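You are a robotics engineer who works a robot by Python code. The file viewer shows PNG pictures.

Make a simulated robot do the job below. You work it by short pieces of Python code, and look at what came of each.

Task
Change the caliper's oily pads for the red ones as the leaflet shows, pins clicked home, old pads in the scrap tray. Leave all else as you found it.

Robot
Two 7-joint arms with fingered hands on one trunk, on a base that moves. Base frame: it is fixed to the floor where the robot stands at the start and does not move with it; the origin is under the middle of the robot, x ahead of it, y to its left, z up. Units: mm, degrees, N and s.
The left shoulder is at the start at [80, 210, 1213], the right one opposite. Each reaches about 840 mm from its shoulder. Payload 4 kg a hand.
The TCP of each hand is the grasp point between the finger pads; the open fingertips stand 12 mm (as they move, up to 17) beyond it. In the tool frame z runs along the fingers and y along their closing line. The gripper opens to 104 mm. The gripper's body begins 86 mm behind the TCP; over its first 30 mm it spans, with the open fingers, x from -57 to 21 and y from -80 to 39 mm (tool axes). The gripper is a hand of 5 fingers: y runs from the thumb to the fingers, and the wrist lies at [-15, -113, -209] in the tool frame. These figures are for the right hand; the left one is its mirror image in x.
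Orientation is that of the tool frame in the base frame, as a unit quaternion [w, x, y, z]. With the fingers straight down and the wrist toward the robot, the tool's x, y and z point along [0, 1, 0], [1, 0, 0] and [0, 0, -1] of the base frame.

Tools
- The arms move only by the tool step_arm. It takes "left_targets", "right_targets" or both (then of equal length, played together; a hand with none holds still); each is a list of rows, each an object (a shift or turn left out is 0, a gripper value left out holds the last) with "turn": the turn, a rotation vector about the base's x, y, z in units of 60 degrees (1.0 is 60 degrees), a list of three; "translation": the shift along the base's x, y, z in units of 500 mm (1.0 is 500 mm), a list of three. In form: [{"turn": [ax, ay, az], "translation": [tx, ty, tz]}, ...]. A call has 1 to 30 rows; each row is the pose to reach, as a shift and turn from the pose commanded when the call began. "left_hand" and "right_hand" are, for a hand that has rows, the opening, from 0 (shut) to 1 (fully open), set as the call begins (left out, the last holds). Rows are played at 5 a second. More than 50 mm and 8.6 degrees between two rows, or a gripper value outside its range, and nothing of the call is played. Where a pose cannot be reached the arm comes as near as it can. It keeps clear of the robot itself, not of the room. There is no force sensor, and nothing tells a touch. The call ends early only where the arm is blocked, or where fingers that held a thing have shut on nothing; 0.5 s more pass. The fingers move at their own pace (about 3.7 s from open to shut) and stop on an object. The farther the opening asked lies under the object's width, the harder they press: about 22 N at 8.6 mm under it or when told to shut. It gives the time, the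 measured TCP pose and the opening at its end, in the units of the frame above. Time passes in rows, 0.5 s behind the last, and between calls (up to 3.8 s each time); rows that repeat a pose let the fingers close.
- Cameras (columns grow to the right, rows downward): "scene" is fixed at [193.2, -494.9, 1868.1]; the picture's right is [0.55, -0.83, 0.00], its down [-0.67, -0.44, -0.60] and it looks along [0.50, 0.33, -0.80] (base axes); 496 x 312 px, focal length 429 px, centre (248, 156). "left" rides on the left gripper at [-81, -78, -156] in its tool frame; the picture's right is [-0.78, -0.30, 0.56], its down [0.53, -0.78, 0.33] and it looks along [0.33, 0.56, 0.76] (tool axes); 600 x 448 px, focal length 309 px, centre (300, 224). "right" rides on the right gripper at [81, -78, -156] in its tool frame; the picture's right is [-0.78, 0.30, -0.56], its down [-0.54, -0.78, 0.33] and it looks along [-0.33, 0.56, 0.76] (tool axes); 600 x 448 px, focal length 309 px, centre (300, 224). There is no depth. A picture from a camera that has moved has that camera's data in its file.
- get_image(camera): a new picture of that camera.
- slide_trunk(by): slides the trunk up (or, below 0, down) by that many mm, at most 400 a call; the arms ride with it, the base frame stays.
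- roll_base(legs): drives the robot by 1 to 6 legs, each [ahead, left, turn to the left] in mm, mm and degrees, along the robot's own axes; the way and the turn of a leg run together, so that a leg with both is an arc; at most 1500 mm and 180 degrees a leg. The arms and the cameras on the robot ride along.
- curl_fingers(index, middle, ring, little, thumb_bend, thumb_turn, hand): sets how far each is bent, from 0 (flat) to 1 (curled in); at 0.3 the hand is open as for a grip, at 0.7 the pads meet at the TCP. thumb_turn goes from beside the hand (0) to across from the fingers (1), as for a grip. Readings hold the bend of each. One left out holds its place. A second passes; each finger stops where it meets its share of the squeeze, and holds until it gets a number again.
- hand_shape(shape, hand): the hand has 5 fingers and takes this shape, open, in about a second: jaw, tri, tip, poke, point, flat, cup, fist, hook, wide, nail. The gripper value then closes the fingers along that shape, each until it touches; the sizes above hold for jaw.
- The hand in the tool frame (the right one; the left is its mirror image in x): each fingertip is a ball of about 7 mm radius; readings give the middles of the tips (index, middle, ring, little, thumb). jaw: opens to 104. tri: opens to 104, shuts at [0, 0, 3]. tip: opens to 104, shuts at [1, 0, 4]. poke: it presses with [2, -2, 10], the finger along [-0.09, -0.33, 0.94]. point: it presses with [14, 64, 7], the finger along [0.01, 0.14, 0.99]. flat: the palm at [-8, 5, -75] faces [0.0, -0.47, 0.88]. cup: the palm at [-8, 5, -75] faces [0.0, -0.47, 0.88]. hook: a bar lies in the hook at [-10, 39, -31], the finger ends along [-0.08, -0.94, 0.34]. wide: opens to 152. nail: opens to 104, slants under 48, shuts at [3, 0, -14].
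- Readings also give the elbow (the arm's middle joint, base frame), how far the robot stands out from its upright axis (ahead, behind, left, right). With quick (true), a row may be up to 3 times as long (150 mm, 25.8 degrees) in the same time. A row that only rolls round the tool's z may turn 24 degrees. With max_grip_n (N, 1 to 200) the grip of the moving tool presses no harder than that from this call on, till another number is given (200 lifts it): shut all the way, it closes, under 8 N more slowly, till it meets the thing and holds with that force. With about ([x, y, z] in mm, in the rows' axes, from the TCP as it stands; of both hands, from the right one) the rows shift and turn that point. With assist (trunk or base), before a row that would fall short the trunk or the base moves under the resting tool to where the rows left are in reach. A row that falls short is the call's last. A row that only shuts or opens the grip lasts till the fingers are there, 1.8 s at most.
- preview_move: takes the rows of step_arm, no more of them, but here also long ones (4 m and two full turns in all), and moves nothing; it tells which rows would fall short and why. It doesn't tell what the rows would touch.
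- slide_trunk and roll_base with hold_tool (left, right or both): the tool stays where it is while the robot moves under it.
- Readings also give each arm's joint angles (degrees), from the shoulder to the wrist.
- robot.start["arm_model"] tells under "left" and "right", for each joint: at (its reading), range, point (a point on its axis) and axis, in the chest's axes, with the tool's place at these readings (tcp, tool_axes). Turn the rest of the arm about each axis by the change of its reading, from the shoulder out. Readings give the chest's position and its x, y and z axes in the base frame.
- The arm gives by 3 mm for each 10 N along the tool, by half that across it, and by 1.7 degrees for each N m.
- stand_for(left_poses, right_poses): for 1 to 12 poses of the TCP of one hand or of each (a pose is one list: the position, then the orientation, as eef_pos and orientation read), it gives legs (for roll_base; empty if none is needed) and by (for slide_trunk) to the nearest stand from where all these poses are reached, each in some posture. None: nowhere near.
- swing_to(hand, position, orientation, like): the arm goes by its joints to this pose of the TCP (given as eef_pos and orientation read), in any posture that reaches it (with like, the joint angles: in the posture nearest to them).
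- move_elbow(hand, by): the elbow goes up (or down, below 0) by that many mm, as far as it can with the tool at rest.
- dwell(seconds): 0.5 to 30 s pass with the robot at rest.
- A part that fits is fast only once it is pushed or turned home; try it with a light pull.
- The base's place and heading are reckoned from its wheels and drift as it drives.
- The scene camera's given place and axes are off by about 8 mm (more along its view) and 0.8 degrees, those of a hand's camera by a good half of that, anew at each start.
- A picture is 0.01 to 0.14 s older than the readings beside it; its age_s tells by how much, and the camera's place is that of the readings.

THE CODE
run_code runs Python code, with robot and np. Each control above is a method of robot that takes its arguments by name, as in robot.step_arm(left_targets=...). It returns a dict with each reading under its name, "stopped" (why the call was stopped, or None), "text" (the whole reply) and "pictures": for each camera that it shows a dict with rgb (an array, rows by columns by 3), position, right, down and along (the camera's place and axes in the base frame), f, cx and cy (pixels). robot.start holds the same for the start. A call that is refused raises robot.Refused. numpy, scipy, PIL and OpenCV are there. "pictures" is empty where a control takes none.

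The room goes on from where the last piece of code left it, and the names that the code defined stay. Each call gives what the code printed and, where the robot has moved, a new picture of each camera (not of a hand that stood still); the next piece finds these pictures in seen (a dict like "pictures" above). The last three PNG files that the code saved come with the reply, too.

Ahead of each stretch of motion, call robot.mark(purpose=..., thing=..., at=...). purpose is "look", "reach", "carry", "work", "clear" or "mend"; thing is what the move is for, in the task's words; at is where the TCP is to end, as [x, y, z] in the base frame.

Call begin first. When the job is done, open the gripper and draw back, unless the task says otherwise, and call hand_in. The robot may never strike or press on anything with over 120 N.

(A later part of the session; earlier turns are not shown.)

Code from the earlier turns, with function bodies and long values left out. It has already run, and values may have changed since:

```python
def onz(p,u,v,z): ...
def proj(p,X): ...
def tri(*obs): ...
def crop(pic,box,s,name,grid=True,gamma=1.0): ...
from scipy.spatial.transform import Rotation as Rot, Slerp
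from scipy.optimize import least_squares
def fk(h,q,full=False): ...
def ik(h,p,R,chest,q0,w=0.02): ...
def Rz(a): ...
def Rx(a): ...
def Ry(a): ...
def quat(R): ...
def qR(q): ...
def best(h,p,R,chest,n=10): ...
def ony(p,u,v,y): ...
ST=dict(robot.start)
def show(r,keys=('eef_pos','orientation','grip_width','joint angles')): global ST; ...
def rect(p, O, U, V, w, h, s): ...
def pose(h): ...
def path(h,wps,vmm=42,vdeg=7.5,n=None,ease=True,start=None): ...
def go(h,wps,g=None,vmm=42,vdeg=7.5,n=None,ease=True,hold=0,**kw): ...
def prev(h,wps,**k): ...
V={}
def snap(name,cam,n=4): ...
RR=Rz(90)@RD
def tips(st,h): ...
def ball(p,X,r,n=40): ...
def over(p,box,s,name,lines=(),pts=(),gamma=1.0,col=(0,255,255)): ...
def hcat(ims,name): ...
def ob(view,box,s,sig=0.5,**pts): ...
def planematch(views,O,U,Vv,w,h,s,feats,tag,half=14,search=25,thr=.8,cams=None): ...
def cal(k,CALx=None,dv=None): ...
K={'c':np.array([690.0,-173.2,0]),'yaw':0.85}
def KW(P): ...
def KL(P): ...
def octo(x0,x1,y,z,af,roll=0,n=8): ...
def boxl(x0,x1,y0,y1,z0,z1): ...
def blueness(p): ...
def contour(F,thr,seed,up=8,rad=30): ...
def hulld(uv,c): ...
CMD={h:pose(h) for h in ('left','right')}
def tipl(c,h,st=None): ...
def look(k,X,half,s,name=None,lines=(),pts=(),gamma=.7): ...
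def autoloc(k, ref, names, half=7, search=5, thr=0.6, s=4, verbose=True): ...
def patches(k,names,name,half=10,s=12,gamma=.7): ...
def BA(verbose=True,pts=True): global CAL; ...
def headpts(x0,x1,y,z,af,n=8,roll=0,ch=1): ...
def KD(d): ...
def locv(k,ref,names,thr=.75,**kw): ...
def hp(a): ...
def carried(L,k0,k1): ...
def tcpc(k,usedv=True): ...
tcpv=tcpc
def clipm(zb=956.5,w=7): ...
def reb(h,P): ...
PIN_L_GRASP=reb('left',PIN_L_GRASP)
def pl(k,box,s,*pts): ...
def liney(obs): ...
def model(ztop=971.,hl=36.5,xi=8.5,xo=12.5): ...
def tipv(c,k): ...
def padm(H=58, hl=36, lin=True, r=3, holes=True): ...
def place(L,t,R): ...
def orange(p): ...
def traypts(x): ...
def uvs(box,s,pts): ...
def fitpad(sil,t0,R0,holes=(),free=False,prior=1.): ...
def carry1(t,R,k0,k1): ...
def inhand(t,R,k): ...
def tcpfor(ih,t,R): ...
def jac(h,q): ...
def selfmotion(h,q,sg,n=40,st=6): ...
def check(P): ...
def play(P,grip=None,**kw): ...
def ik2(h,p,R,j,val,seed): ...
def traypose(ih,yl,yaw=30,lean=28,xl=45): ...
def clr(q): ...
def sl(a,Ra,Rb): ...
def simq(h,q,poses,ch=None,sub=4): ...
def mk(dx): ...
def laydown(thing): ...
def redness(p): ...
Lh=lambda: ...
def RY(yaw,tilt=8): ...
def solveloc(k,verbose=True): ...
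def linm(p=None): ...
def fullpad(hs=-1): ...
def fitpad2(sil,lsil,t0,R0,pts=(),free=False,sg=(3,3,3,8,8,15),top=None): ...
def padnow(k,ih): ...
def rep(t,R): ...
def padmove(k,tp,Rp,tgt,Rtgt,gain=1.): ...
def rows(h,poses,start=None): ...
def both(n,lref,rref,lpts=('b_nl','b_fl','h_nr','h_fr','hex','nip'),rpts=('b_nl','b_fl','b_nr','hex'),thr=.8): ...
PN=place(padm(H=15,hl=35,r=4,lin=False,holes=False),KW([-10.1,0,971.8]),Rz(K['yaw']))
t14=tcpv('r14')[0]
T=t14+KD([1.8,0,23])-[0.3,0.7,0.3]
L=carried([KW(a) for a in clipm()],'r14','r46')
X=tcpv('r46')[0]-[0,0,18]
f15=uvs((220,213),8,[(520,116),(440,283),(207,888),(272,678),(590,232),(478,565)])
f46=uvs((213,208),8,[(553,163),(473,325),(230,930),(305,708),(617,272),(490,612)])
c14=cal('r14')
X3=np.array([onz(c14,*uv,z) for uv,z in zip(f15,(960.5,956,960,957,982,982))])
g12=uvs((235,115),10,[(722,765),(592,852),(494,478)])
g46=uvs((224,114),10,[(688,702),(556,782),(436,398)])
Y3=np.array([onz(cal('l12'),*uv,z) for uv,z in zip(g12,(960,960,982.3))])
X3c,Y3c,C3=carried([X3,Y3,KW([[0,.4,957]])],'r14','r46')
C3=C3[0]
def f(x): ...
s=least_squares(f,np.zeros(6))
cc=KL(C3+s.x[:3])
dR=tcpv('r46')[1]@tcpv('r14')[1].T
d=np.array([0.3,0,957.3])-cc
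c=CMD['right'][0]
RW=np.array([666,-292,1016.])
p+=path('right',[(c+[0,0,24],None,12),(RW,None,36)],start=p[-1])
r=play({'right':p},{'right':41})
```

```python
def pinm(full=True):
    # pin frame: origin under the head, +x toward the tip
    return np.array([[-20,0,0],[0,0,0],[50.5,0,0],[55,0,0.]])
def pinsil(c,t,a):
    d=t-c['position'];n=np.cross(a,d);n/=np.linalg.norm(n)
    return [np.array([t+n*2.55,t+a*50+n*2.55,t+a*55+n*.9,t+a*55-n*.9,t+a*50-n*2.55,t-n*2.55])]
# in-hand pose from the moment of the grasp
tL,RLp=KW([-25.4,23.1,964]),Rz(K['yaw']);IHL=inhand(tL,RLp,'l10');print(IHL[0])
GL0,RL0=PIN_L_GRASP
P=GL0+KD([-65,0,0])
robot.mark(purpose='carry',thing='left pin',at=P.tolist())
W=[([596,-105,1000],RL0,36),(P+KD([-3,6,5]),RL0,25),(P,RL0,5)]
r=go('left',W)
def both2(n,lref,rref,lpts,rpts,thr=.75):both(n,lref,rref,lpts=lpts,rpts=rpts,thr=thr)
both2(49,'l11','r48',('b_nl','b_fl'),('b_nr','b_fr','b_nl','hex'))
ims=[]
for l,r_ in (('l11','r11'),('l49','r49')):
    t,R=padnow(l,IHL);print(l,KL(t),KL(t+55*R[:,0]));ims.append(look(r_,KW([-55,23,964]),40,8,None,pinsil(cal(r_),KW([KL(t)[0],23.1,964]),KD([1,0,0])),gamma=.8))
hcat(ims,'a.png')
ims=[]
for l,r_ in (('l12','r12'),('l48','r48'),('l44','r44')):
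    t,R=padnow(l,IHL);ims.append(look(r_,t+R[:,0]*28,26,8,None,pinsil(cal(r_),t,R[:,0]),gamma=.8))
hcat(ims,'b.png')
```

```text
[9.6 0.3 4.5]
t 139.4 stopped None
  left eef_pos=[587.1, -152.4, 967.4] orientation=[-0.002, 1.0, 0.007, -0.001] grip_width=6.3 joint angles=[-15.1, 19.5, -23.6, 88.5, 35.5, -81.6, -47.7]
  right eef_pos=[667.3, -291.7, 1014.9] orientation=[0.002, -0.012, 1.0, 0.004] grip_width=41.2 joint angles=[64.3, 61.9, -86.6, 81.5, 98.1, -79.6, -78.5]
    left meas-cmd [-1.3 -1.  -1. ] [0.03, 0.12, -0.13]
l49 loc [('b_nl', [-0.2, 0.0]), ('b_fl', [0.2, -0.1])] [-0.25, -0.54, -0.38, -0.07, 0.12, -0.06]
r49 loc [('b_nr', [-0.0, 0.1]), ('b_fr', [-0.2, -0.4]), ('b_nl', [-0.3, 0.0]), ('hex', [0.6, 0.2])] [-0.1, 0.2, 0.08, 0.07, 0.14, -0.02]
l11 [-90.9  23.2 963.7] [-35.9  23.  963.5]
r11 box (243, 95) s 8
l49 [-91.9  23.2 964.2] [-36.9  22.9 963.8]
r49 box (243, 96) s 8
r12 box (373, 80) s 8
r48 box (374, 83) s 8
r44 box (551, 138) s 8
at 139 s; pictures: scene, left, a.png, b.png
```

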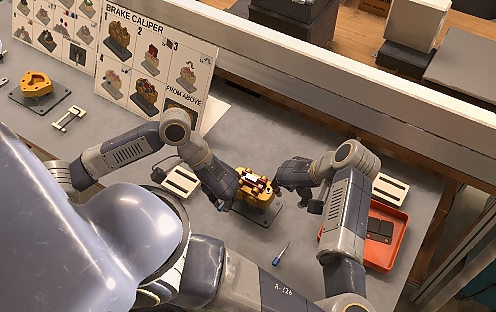

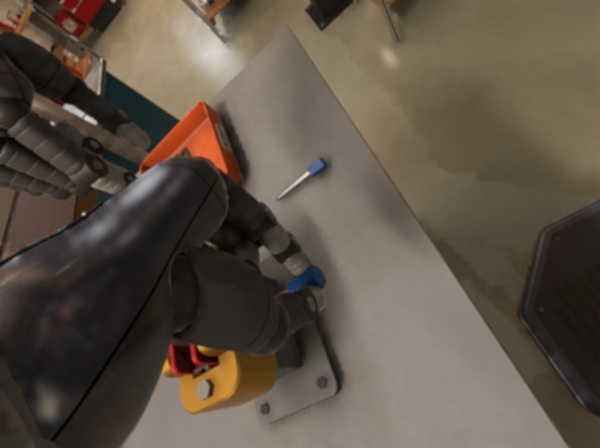

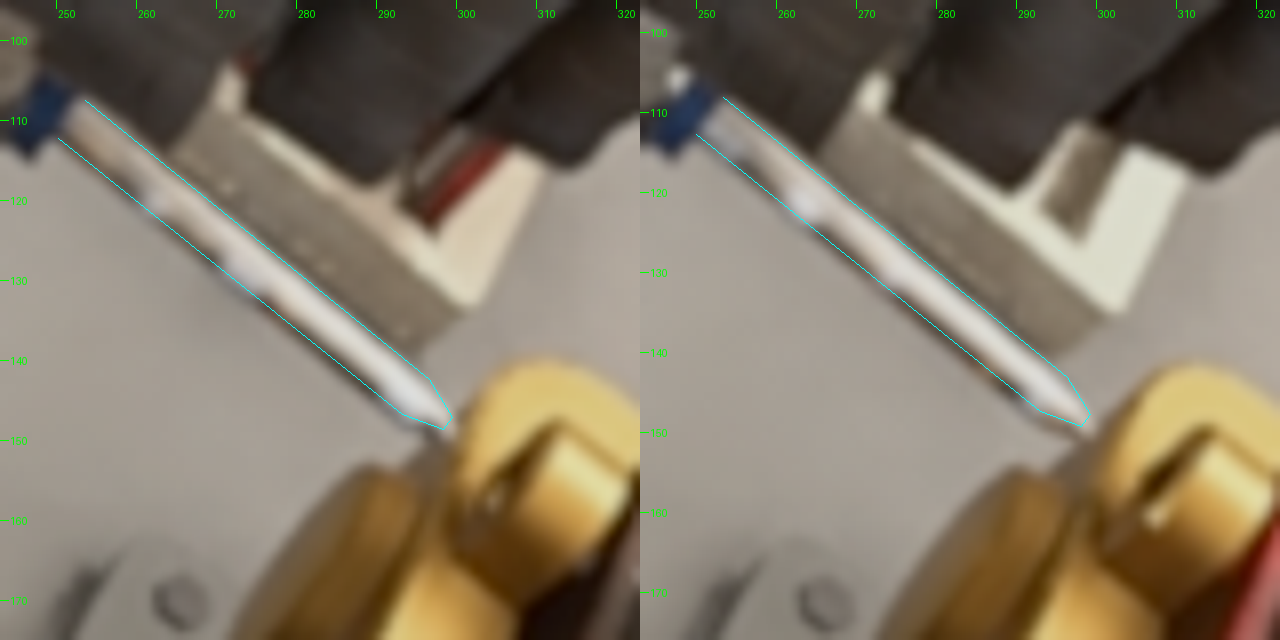

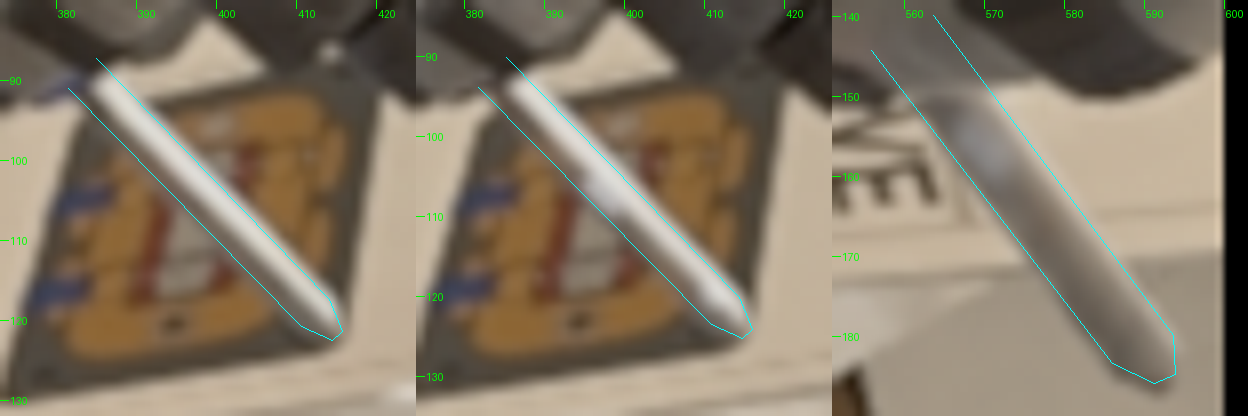

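```python
GL1=GL0+[0,0.1,0.2]
robot.mark(purpose='work',thing='left pin',at=GL1.tolist())
r=go('left',[(GL1+KD([-28,0,0]),None,4.5)],ease=False);print(r['left_fingertips'])
both2(50,'l9','r49',('b_nl','b_fl','b_nr'),('b_nr','b_fr','b_nl'))
t,R=padnow('l50',IHL);print(KL(t),KL(t+55*R[:,0]))
look('r50',KW([-30,23,964]),45,9,'a.png',pinsil(cal('r50'),KW([KL(t)[0],23.1,964]),KD([1,0,0])),gamma=.7)
hcat([crop(V[k],(265,245,335,320),8,'/tmp/x.jpg',gamma=.6) for k in ('l49','l50')],'b.png')
```

```text
t 141.7 stopped None
  left eef_pos=[623.2, -151.8, 968.1] orientation=[-0.002, 1.0, 0.006, -0.001] grip_width=6.3 joint angles=[-14.5, 25.2, -22.4, 81.3, 38.3, -81.2, -50.7]
  right eef_pos=[666.9, -291.9, 1015.0] orientation=[0.003, -0.012, 1.0, 0.003] grip_width=41.2 joint angles=[64.2, 61.9, -86.6, 81.5, 98.1, -79.6, -78.5]
    left meas-cmd [-2.2 -1.1 -0.5] [0.03, 0.12, -0.24]
[[-0.8, 9.7, 4.0], [8.5, -1.7, -58.8], [25.1, -3.4, -66.0], [37.2, -5.3, -71.3], [-0.8, -12.3, 2.9]]
l50 loc [('b_nl', [-0.1, 0.1]), ('b_fl', [0.1, -0.0]), ('b_nr', [-0.0, -0.0])] [0.43, 0.03, 0.19, -0.01, -0.07, 0.02]
r50 loc [('b_nr', [0.1, 0.1]), ('b_fr', [-0.0, -0.1]), ('b_nl', [-0.1, -0.0])] [-0.32, 0.27, -0.06, 0.03, 0.06, 0.1]
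[-55.8  22.5 964.5] [ -0.8  22.1 964.2]
r50 box (259, 108) s 9
at 142 s; pictures: scene, left, a.png, b.png
```

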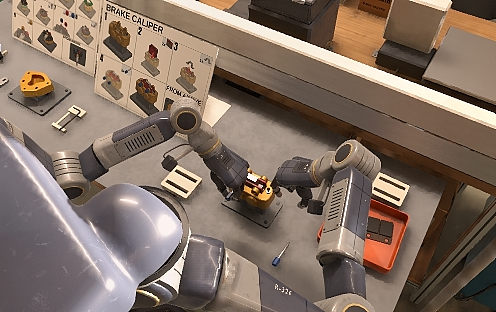

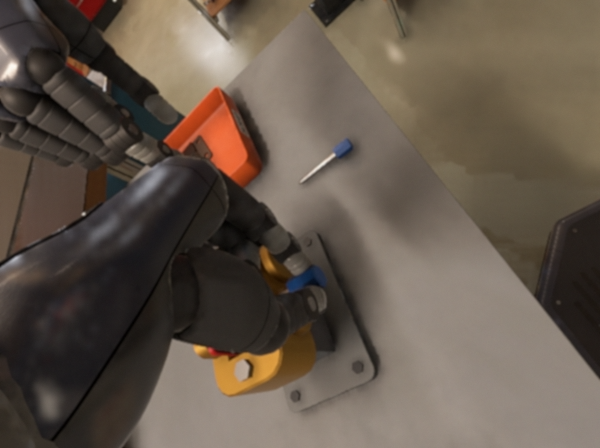

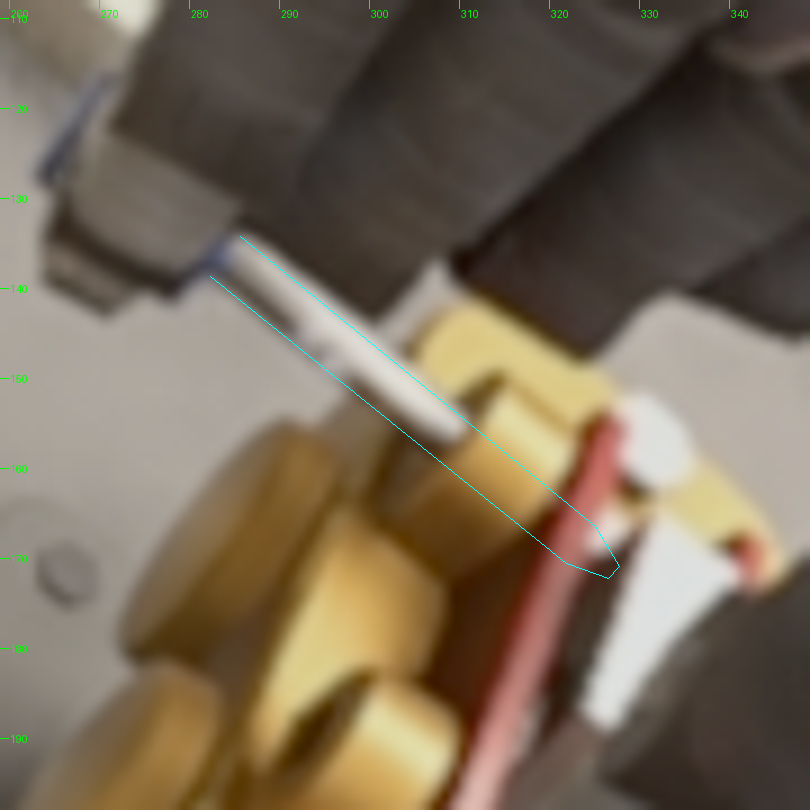

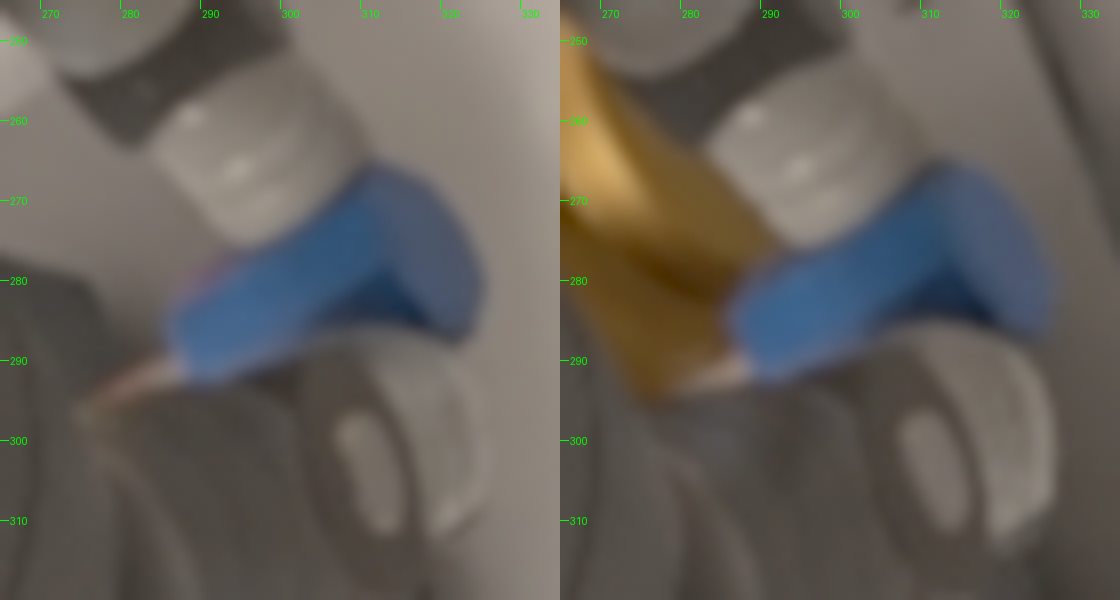

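```python
r=go('left',[(GL1+KD([-6,0.2,-.2]),None,4.5),(GL1+KD([2.5,0.2,-.2]),None,2.2)],ease=False);print(r['left_fingertips'])
both2(51,'l10','r49',('b_nl','b_fl','b_nr','hex'),('b_nr','b_fr','b_nl'))
t,R=padnow('l51',IHL);print(KL(t),KL(t+55*R[:,0]))
HL=[KW(a) for a in octo(-44.7,-25.6,23.1,964,13)[:2]];HR=[KW(a) for a in octo(-44.7,-25.6,-23.3,964,13)[:2]]
hcat([look(k,KW([-32,23,964]),35,9,None,HL,gamma=.6) for k in ('l10','l51')],'a.png')
hcat([look(k,KW([-10,23,964]),45,7,None,HL,gamma=.6) for k in ('r8','r51')],'b.png')
```

```text
t 143.7 stopped None
  left eef_pos=[651.4, -150.8, 967.9] orientation=[-0.001, 1.0, 0.005, -0.004] grip_width=6.3 joint angles=[-14.2, 29.9, -21.4, 74.5, 40.5, -80.5, -53.4]
  right eef_pos=[666.6, -291.8, 1015.2] orientation=[0.003, -0.012, 1.0, 0.003] grip_width=41.2 joint angles=[64.1, 61.9, -86.5, 81.3, 98.1, -79.5, -78.5]
    left meas-cmd [-4.4 -0.8 -0.5] [-0.09, 0.46, -0.36]
[[-0.8, 9.7, 4.0], [8.5, -1.7, -58.8], [25.1, -3.4, -66.0], [37.2, -5.3, -71.3], [-0.8, -12.3, 2.9]]
l51 loc [('b_nl', [-0.0, -0.0]), ('b_fl', [0.0, -0.1]), ('b_nr', [-0.1, -0.0]), ('hex', [0.0, 0.2])] [0.45, 0.3, 0.03, -0.08, -0.05, 0.06]
r51 loc [('b_nr', [0.2, 0.2]), ('b_fr', [-0.2, -0.3]), ('b_nl', [-0.1, 0.1])] [-0.08, 0.05, -0.42, -0.05, 0.04, 0.05]
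[-27.7  22.5 964.1] [ 27.3  22.  963.6]
l10 box (266, 249) s 9
l51 box (264, 251) s 9
r8 box (273, 118) s 7
r51 box (275, 121) s 7
at 144 s; pictures: scene, left, a.png, b.png
```

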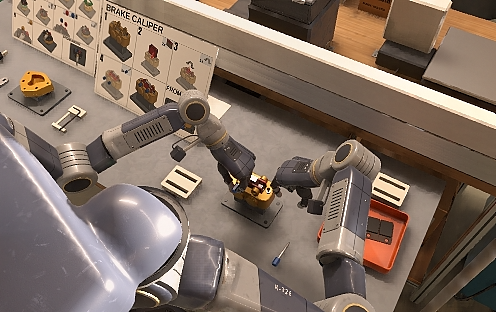

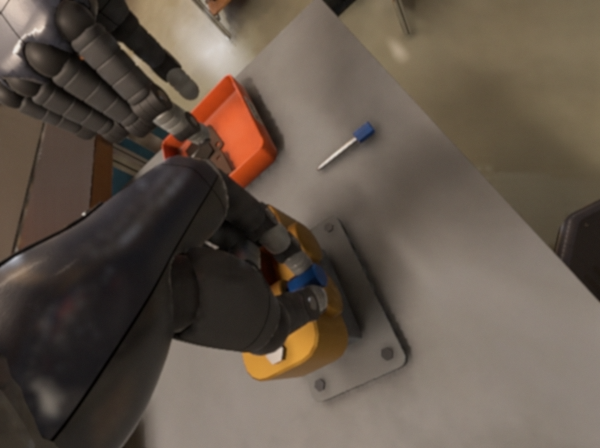

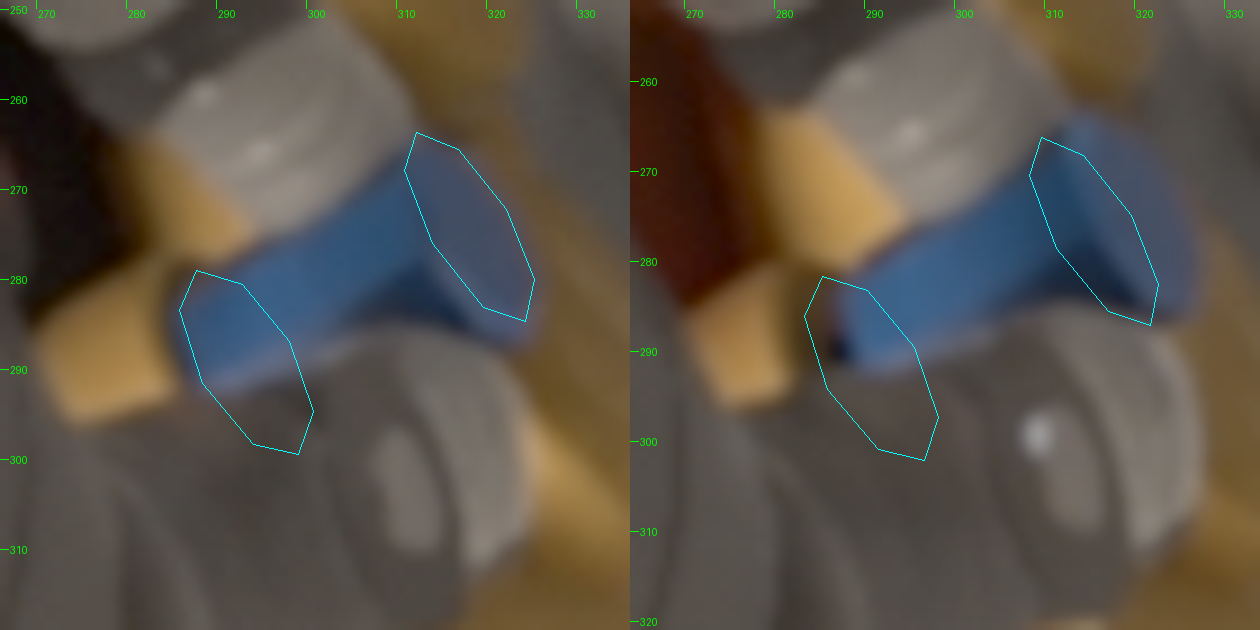

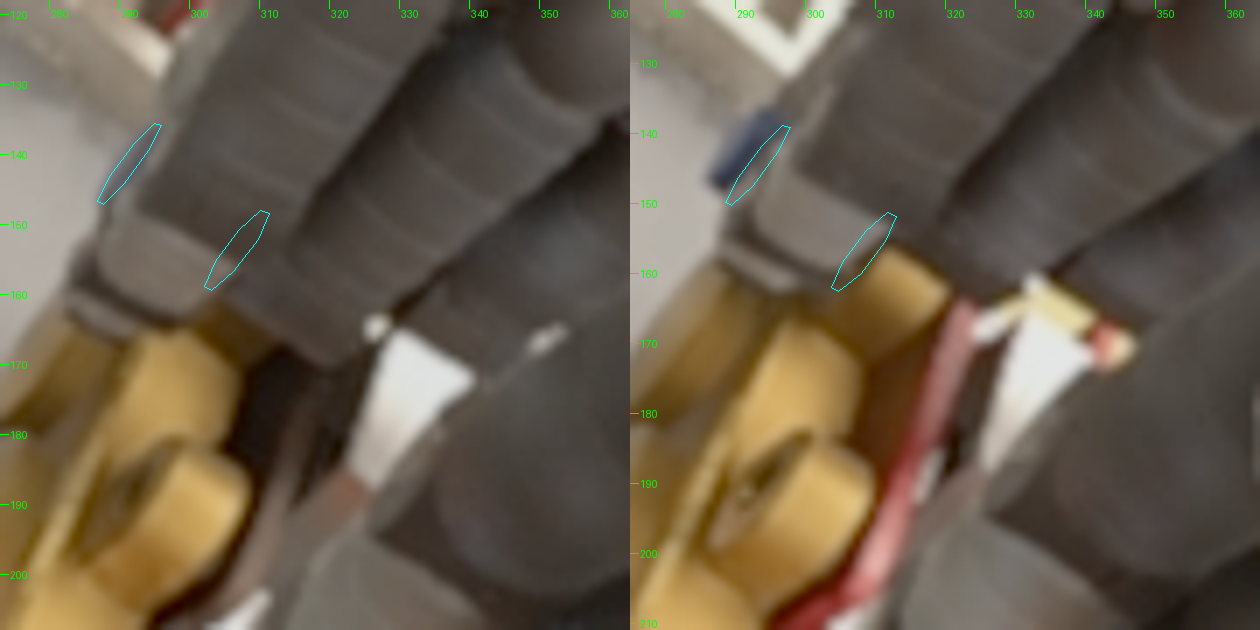

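```python
r=go('left',[(GL1+KD([7.5,0.4,-.2]),None,1.7)],ease=False);print(r['left_fingertips'])
both2(52,'l10','r49',('b_nl','b_fl','b_nr','hex'),('b_nr','b_fr','b_nl'))
t,R=padnow('l52',IHL);print(KL(t),KL(t+55*R[:,0]))
hcat([look(k,KW([-32,23,964]),35,9,None,HL,gamma=.6) for k in ('l10','l52')],'a.png')
hcat([look(k,KW([-10,23,964]),45,7,None,HL,gamma=.6) for k in ('r8','r52')],'b.png')
```

```text
t 144.5 stopped None
  left eef_pos=[655.1, -151.5, 967.7] orientation=[-0.001, 1.0, 0.004, -0.004] grip_width=6.3 joint angles=[-14.2, 30.6, -21.3, 73.5, 40.9, -80.4, -53.8]
  right eef_pos=[667.0, -292.3, 1015.8] orientation=[0.003, -0.012, 1.0, 0.003] grip_width=41.2 joint angles=[64.1, 61.9, -86.5, 81.3, 98.1, -79.6, -78.5]
    left meas-cmd [-5.7 -1.8 -0.7] [-0.09, 0.46, -0.47]
[[-0.8, 9.7, 4.0], [8.5, -1.7, -58.8], [25.1, -3.4, -66.0], [37.2, -5.3, -71.3], [-0.8, -12.3, 2.9]]
l52 loc [('b_nl', [0.0, -0.2]), ('b_fl', [-0.1, 0.1]), ('b_nr', [-0.2, -0.1]), ('hex', [0.2, 0.1])] [-0.25, -0.1, -0.1, -0.14, -0.01, 0.07]
r52 loc [('b_nr', [0.2, 0.0]), ('b_fr', [-0.1, -0.2]), ('b_nl', [-0.1, 0.2])] [-0.06, 0.13, -0.4, -0.05, 0.03, 0.03]
[-23.8  22.7 964.2] [ 31.2  22.1 963.6]
l10 box (266, 249) s 9
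l52 box (269, 248) s 9
r8 box (273, 118) s 7
r52 box (275, 121) s 7
at 145 s; pictures: scene, left, a.png, b.png
```

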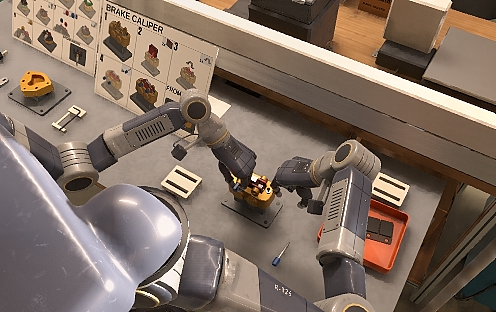

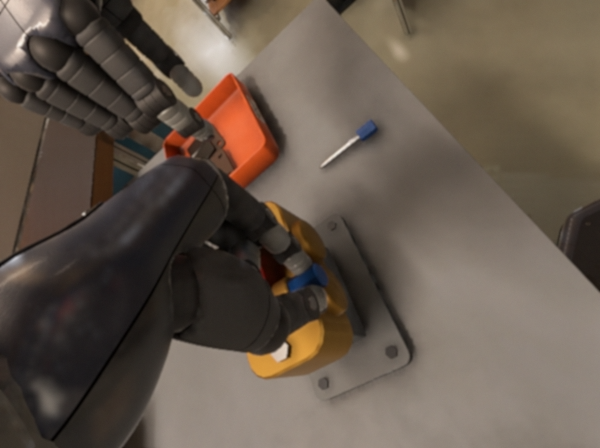

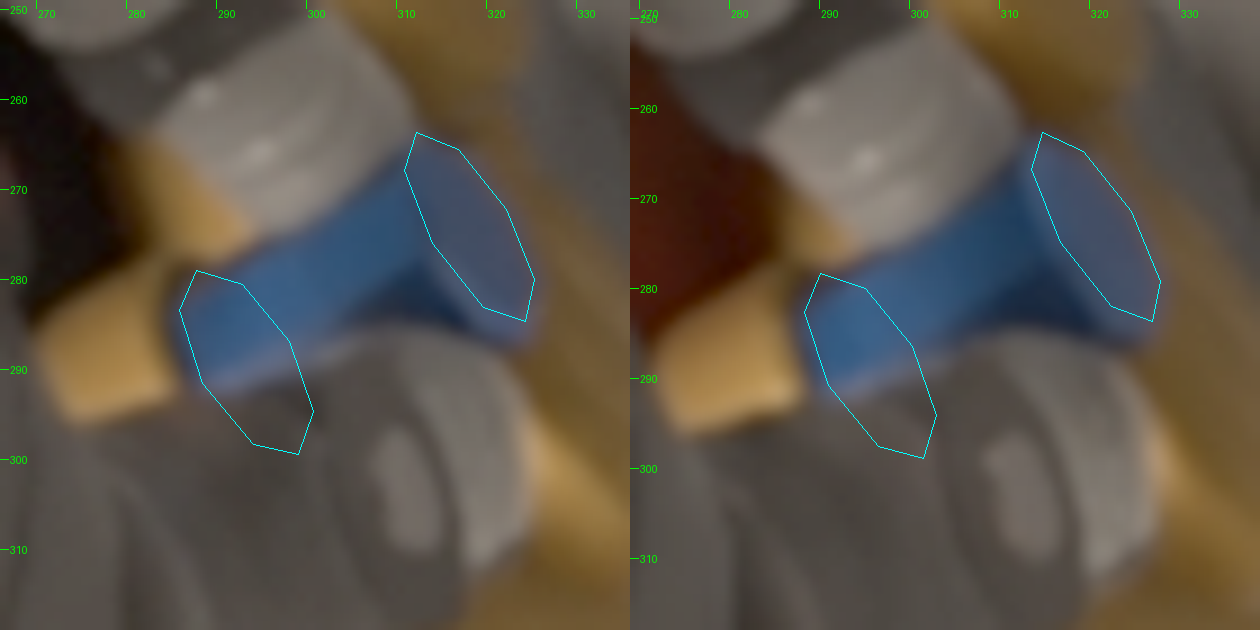

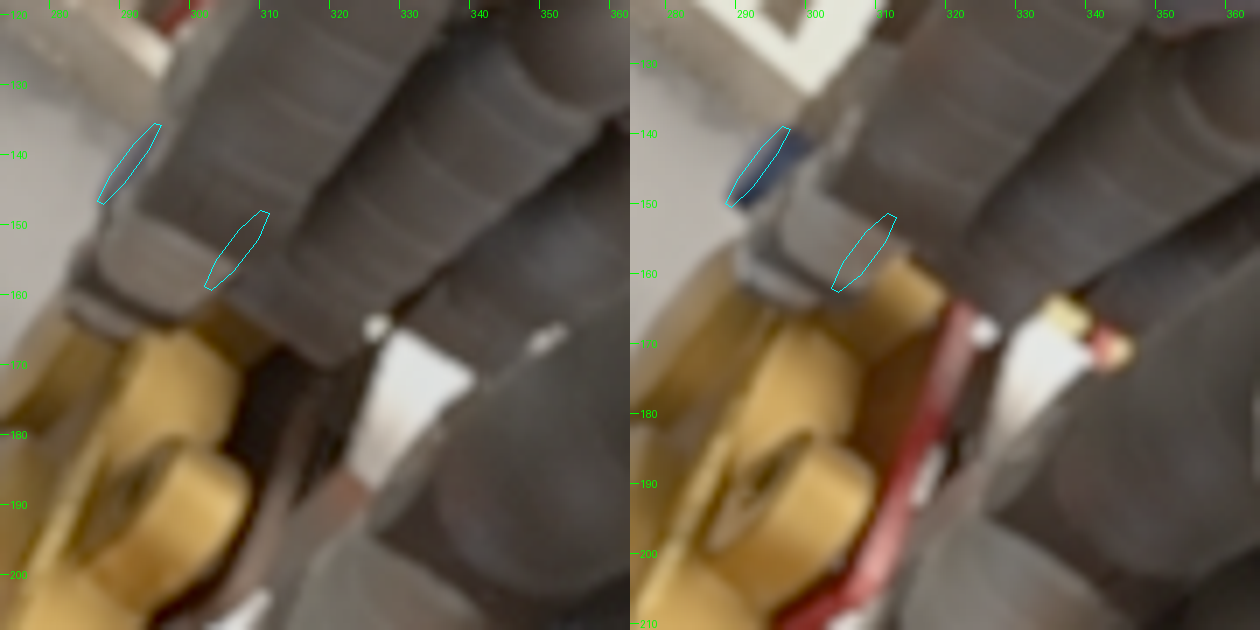

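```python
robot.mark(purpose='work',thing='left pin',at=GL1.tolist())
r=go('left',[(GL1+KD([-0.3,0.4,-.2]),None,2.7)],ease=False)
both2(53,'l10','r49',('b_nl','b_fl','b_nr','hex'),('b_nr','b_fr','b_nl'))
t,R=padnow('l53',IHL);print(KL(t))
hcat([look(k,KW([-32,23,964]),35,6,None,HL,gamma=.6) for k in ('l10','l52','l53')],'a.png')
```

```text
t 145.4 stopped None
  left eef_pos=[653.7, -150.4, 967.2] orientation=[-0.002, 1.0, 0.008, -0.002] grip_width=6.3 joint angles=[-14.2, 29.7, -21.4, 74.9, 40.2, -80.2, -53.3]
  right eef_pos=[669.1, -292.6, 1015.2] orientation=[0.003, -0.012, 1.0, 0.004] grip_width=41.2 joint angles=[64.2, 61.9, -86.6, 81.5, 98.1, -79.5, -78.5]
    left meas-cmd [ 0.7 -0.6 -1.2] [0.03, 0.23, -0.01]
l53 loc [('b_nl', [0.1, 0.0]), ('b_fl', [-0.1, -0.3]), ('b_nr', [-0.1, -0.0]), ('hex', [0.1, 0.2])] [0.22, 0.15, -0.12, -0.1, -0.01, 0.01]
r53 loc [('b_nr', [-0.0, 0.1]), ('b_fr', [0.0, -0.1]), ('b_nl', [0.1, -0.0])] [-0.04, 0.27, 0.14, 0.08, -0.0, 0.02]
[-25.4  22.7 964.5]
l10 box (266, 249) s 6
l52 box (269, 248) s 6
l53 box (267, 249) s 6
at 145 s; pictures: scene, a.png
```

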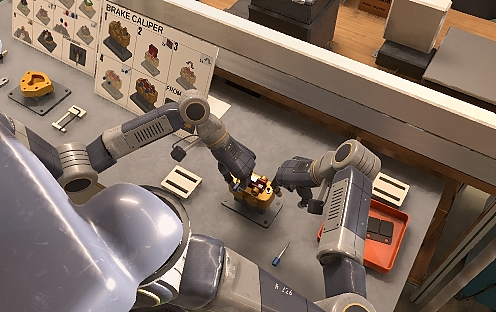

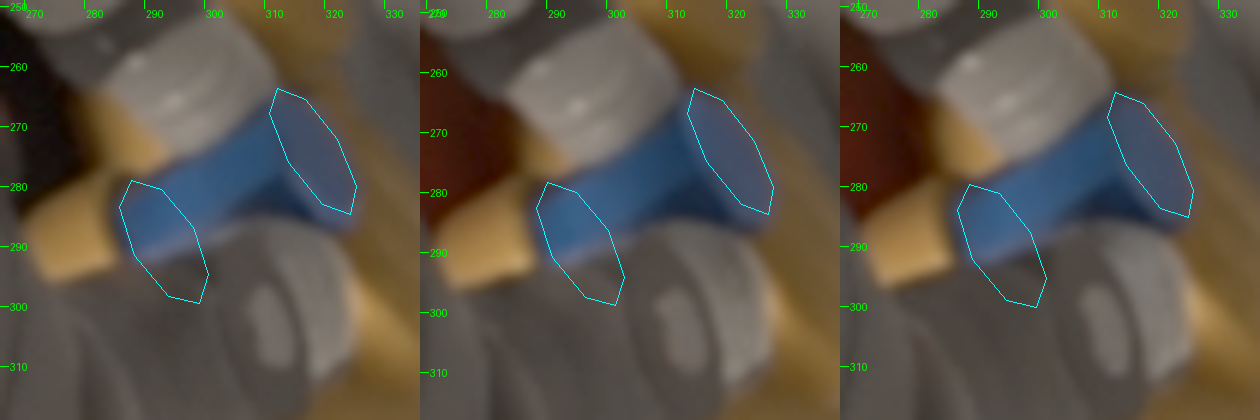

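```python
LOBS=np.array([678,-79,1051.])
robot.mark(purpose='clear',thing='left pin',at=LOBS.tolist())
n0=GL1+KD([1.8,0.4,-.2])
p=path('left',[(n0,None)],n=1)*4;p+=path('left',[(n0+KD([-2,1,26]),None,13),(LOBS,None,32)],start=p[-1])
r=play({'left':p},{'left':28})
both2(54,'l2','r48',('b_nl','b_fl','b_nr','hex','nip','h_fr','h_nr'),('b_nr','b_fr','b_nl','h_nl','h_fr'))
hcat([look(k,KW([-15,10,964]),42,7,None,HL,gamma=.6) for k in ('l6','l54')],'a.png')
look('r54',[607,-313,858],(55,38),10,'b.png',gamma=.8);look('l53',[607,-313,858],40,12,'c.png',gamma=.8)
```

```text
t 147.9 stopped None
  left eef_pos=[678.3, -81.8, 1052.6] orientation=[-0.001, 1.0, 0.007, 0.0] grip_width=30.5 joint angles=[-6.0, 35.4, -17.7, 83.8, 44.2, -97.4, -53.3]
  right eef_pos=[669.0, -292.5, 1015.2] orientation=[0.003, -0.012, 1.0, 0.004] grip_width=41.2 joint angles=[64.4, 61.9, -86.6, 81.6, 98.1, -79.6, -78.5]
    left meas-cmd [ 0.3 -2.8  1.6] [-0.09, 0.0, -0.13]
l54 loc [('b_nl', [0.3, -0.2]), ('b_fl', [0.0, 0.0]), ('b_nr', [-0.1, 0.2]), ('hex', [0.2, -0.2]), ('nip', [-0.0, 0.2]), ('h_fr', [-0.1, -0.3]), ('h_nr', [-0.2, 0.3])] [0.02, -0.57, -1.79, -0.02, 0.0, -0.05]
r54 loc [('b_nr', [0.0, 0.2]), ('b_fr', [-0.1, -0.2]), ('b_nl', [0.2, -0.1]), ('h_nl', [-0.1, -0.0]), ('h_fr', [0.1, 0.0])] [0.05, 0.3, 0.12, 0.07, -0.02, 0.03]
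l6 box (285, 177) s 7
l54 box (290, 176) s 7
r54 box (77, 255) s 10
l53 box (307, 107) s 12
at 148 s; pictures: scene, left, a.png, b.png, c.png
```

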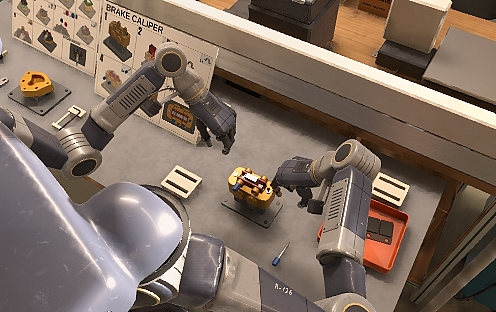

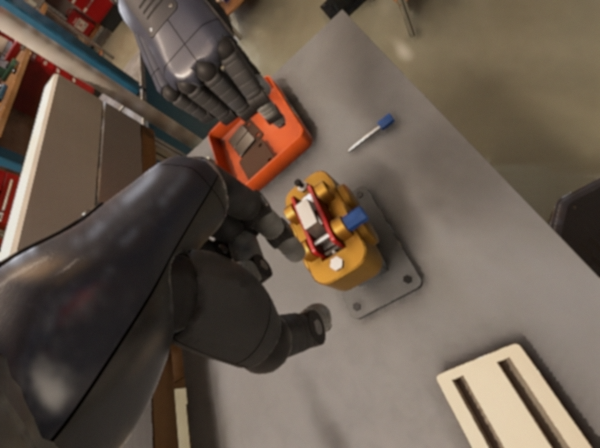

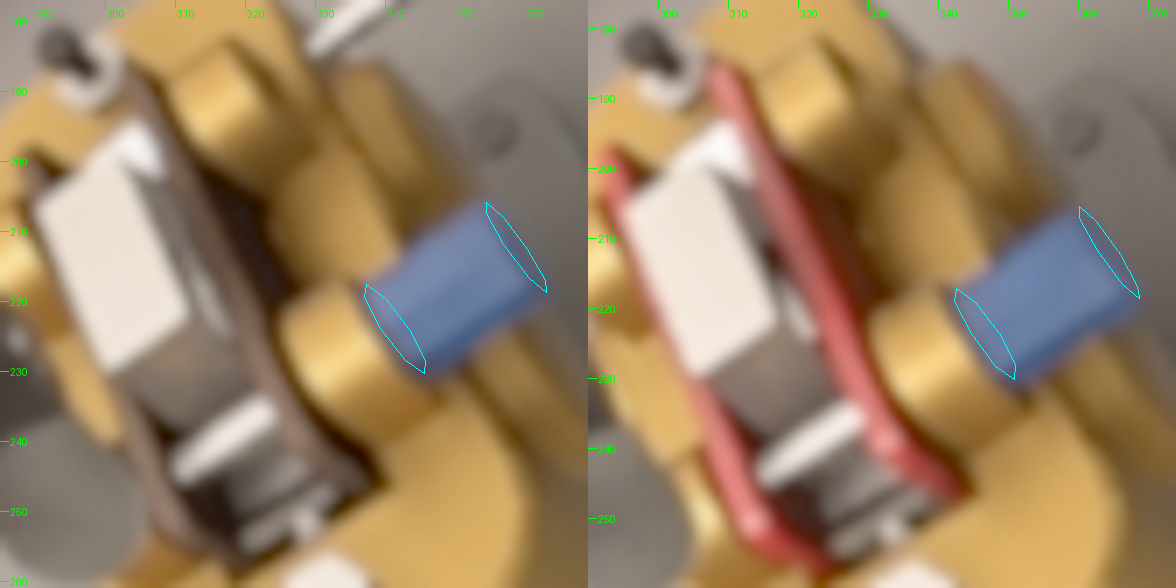

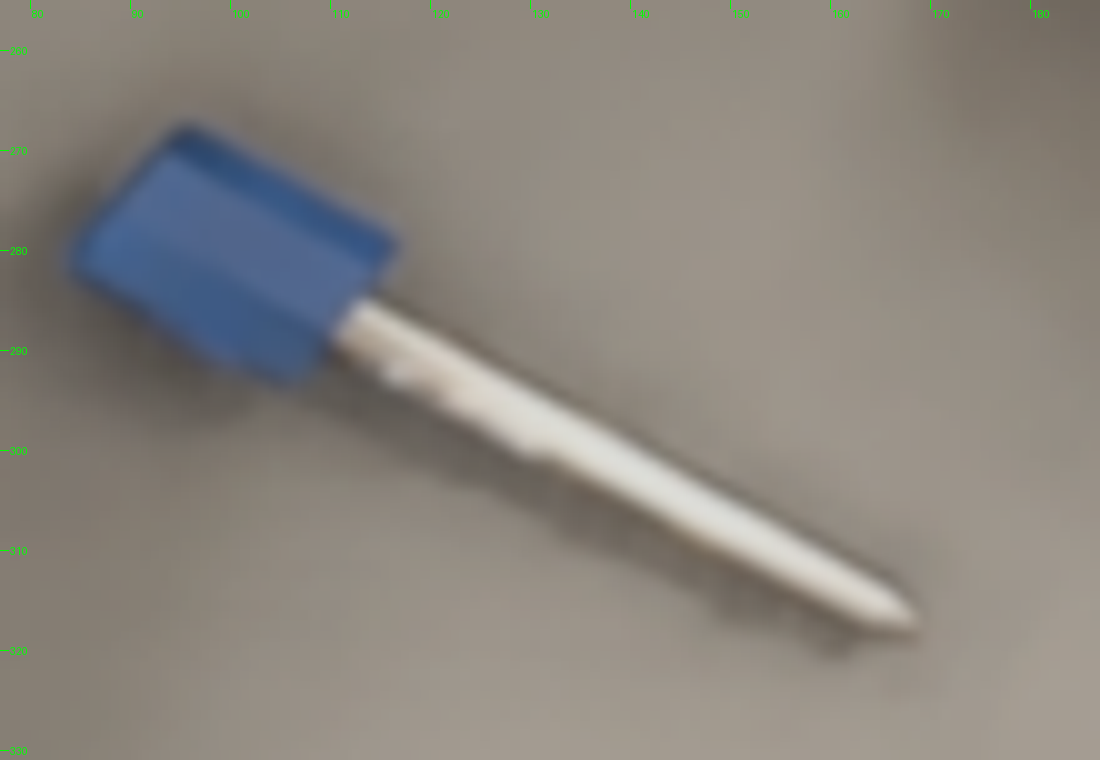

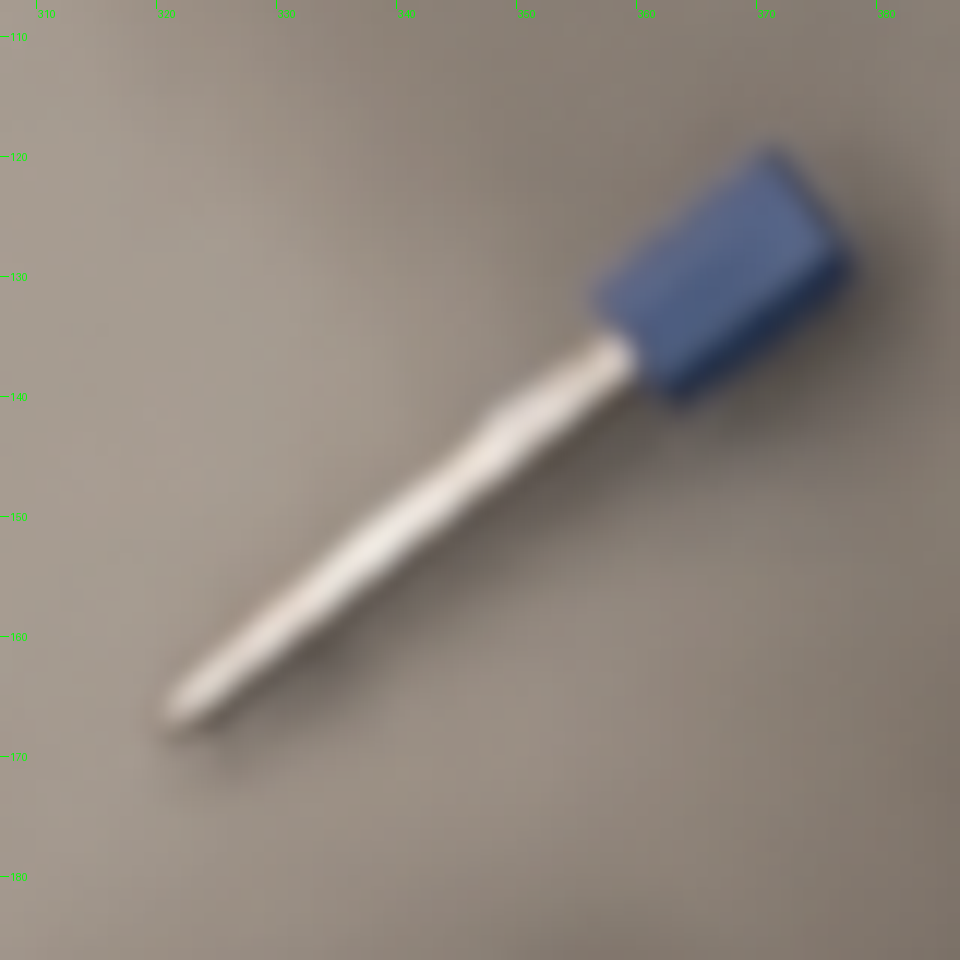

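```python
cs={k:cal(k) for k in ('r54','l53','l54','l49')}
ct={k:contour(blueness(c),10,proj(c,[580,-313,860])) for k,c in cs.items()}
tipo=[('r54',uvs((77,255),10,(922,622))),('l53',uvs((307,107),12,(163,728)))]
def pinR(x):return Rz(x[3])@Ry(x[4])
HP=headpts(-20,0,0,0,13)
def f(x):
    R=pinR(x);P=headpts(-20,0,0,0,x[5])@R.T+x[:3]
    return np.concatenate([hulld(proj(cs[k],P),ct[k])/np.sqrt(len(ct[k])/12) for k in cs]+[proj(cs[k],x[:3]+R[:,0]*x[6])-uv for k,uv in tipo])
s=least_squares(f,[590,-313,859.5,0,3,13,55]);print(s.x,np.abs(s.fun[-4:]));xp=s.x
print(tri(*[(cs[k],)+tuple(uv) for k,uv in tipo]))
L=place(octo(-19.5,-.5,0,0,13)[:2],xp[:3],pinR(xp))
hcat([look(k,[607,-313,858],(h_,32),6,None,L+pinsil(cs[k],xp[:3],pinR(xp)[:,0]),gamma=.8) for k,h_ in (('r54',50),('l53',35))],'a.png')
print('first grasp in hand',inhand(KW([-25.4,-23.3,964]),Rz(K['yaw']),'r4')[0])
```

```text
[ 590.1 -315.5  858.5   -0.3    3.    14.1   54.9] [0.1 0.  0.1 0.3]
(array([ 645. , -315.7,  855.1]), [0.1, 0.1])
r54 box (82, 261) s 6
l53 box (312, 115) s 6
first grasp in hand [-10.4  -1.1   3.2]
at 148 s; pictures: a.png
```

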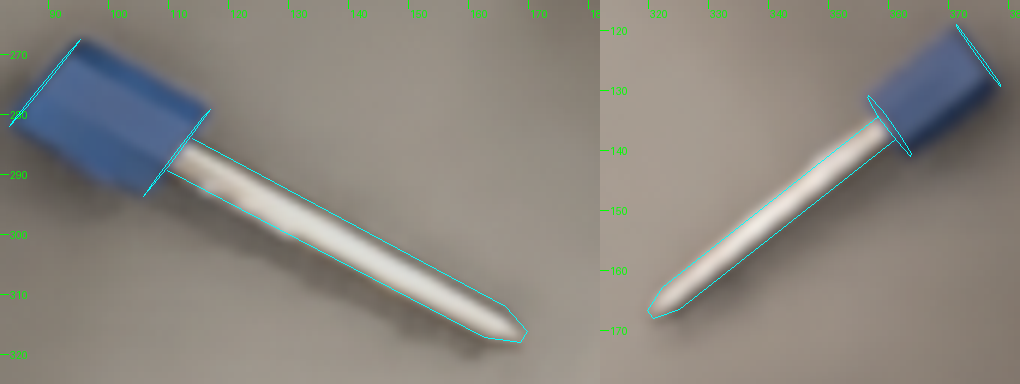

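```python
Rpin=Rz(-0.3)@Ry(3.7);tpin=np.array([590.1,-315.5,858.6])
RG=Rpin@RR
Gt=tpin+Rpin@[-10.2,0,0];Gt[2]=864.2;Gt[0]+=0.3
eo=np.mean([tcpv(k)[0]-V[k]['cmd'][0] for k in ('r44','r45','r47','r48','r54')],0);er=Rot.from_matrix([tcpv(k)[1]@V[k]['cmd'][1].T for k in ('r44','r45','r47','r48','r54')]).mean().as_matrix()
print(eo,np.degrees(Rot.from_matrix(er).as_rotvec()))
G=Gt-eo;RGc=er.T@RG
robot.mark(purpose='reach',thing='right pin',at=Gt.tolist())
W=[(G+[6,0,55],RGc,38),(G+[0,0,6],RGc,20)]
print(simq('right',ST['right_joint angles'],path('right',W)).round()[-1])
r=go('right',W,g=25);print(r['right_fingertips'])
snap('l55','left',6);snap('r55','right',6);autoloc('l55','l54',('b_nl','b_fl','b_nr','hex','nip','h_fr','h_nr'),thr=.8,verbose=False);solveloc('l55')
print(tcpv('r55')[0]-Gt)
L=place(octo(-19.5,-.5,0,0,12.2,0,6)[:2],tpin,Rpin@Rx(30))
hcat([look('r55',Gt,45,7,None,L+tipv(cal('r55'),'r55')[0],gamma=.7),look('l55',Gt+[20,0,0],39,8,None,L+tipv(cal('l55'),'r55')[0],gamma=.7)],'a.png')
```

```text
[1.  1.1 0. ] [ 0.3 -0.2  0.2]
[  79.   48. -103.   76.   89.  -72.  -92.    0.]
t 150.0 stopped None
  left eef_pos=[678.3, -82.1, 1052.2] orientation=[-0.002, 1.0, 0.007, 0.0] grip_width=30.5 joint angles=[-6.1, 35.5, -17.7, 83.6, 44.2, -97.4, -53.3]
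  right eef_pos=[579.7, -317.1, 867.9] orientation=[-0.033, 0.0, 0.999, 0.001] grip_width=23.9 joint angles=[79.7, 47.7, -103.3, 75.7, 89.0, -72.6, -93.0]
    right meas-cmd [ 0.5 -0.5 -2.3] [0.41, -0.12, 0.53]
[[-0.2, 19.2, 3.9], [-8.3, -4.2, -47.0], [-25.5, -6.6, -55.1], [-36.9, -7.8, -61.7], [0.0, -21.3, 2.8]]
l55 loc [('b_nl', [0.3, -0.3]), ('b_fl', [0.0, -0.1]), ('b_nr', [-0.2, 0.1]), ('hex', [0.1, -0.1]), ('nip', [-0.1, 0.1]), ('h_fr', [-0.1, -0.2]), ('h_nr', [-0.1, 0.5])] [0.78, 0.15, 0.03, 0.0, -0.12, -0.01]
[-1.2 -0.5  3.9]
r55 box (247, 223) s 7
l55 box (332, 89) s 8
at 150 s; pictures: scene, right, a.png
```

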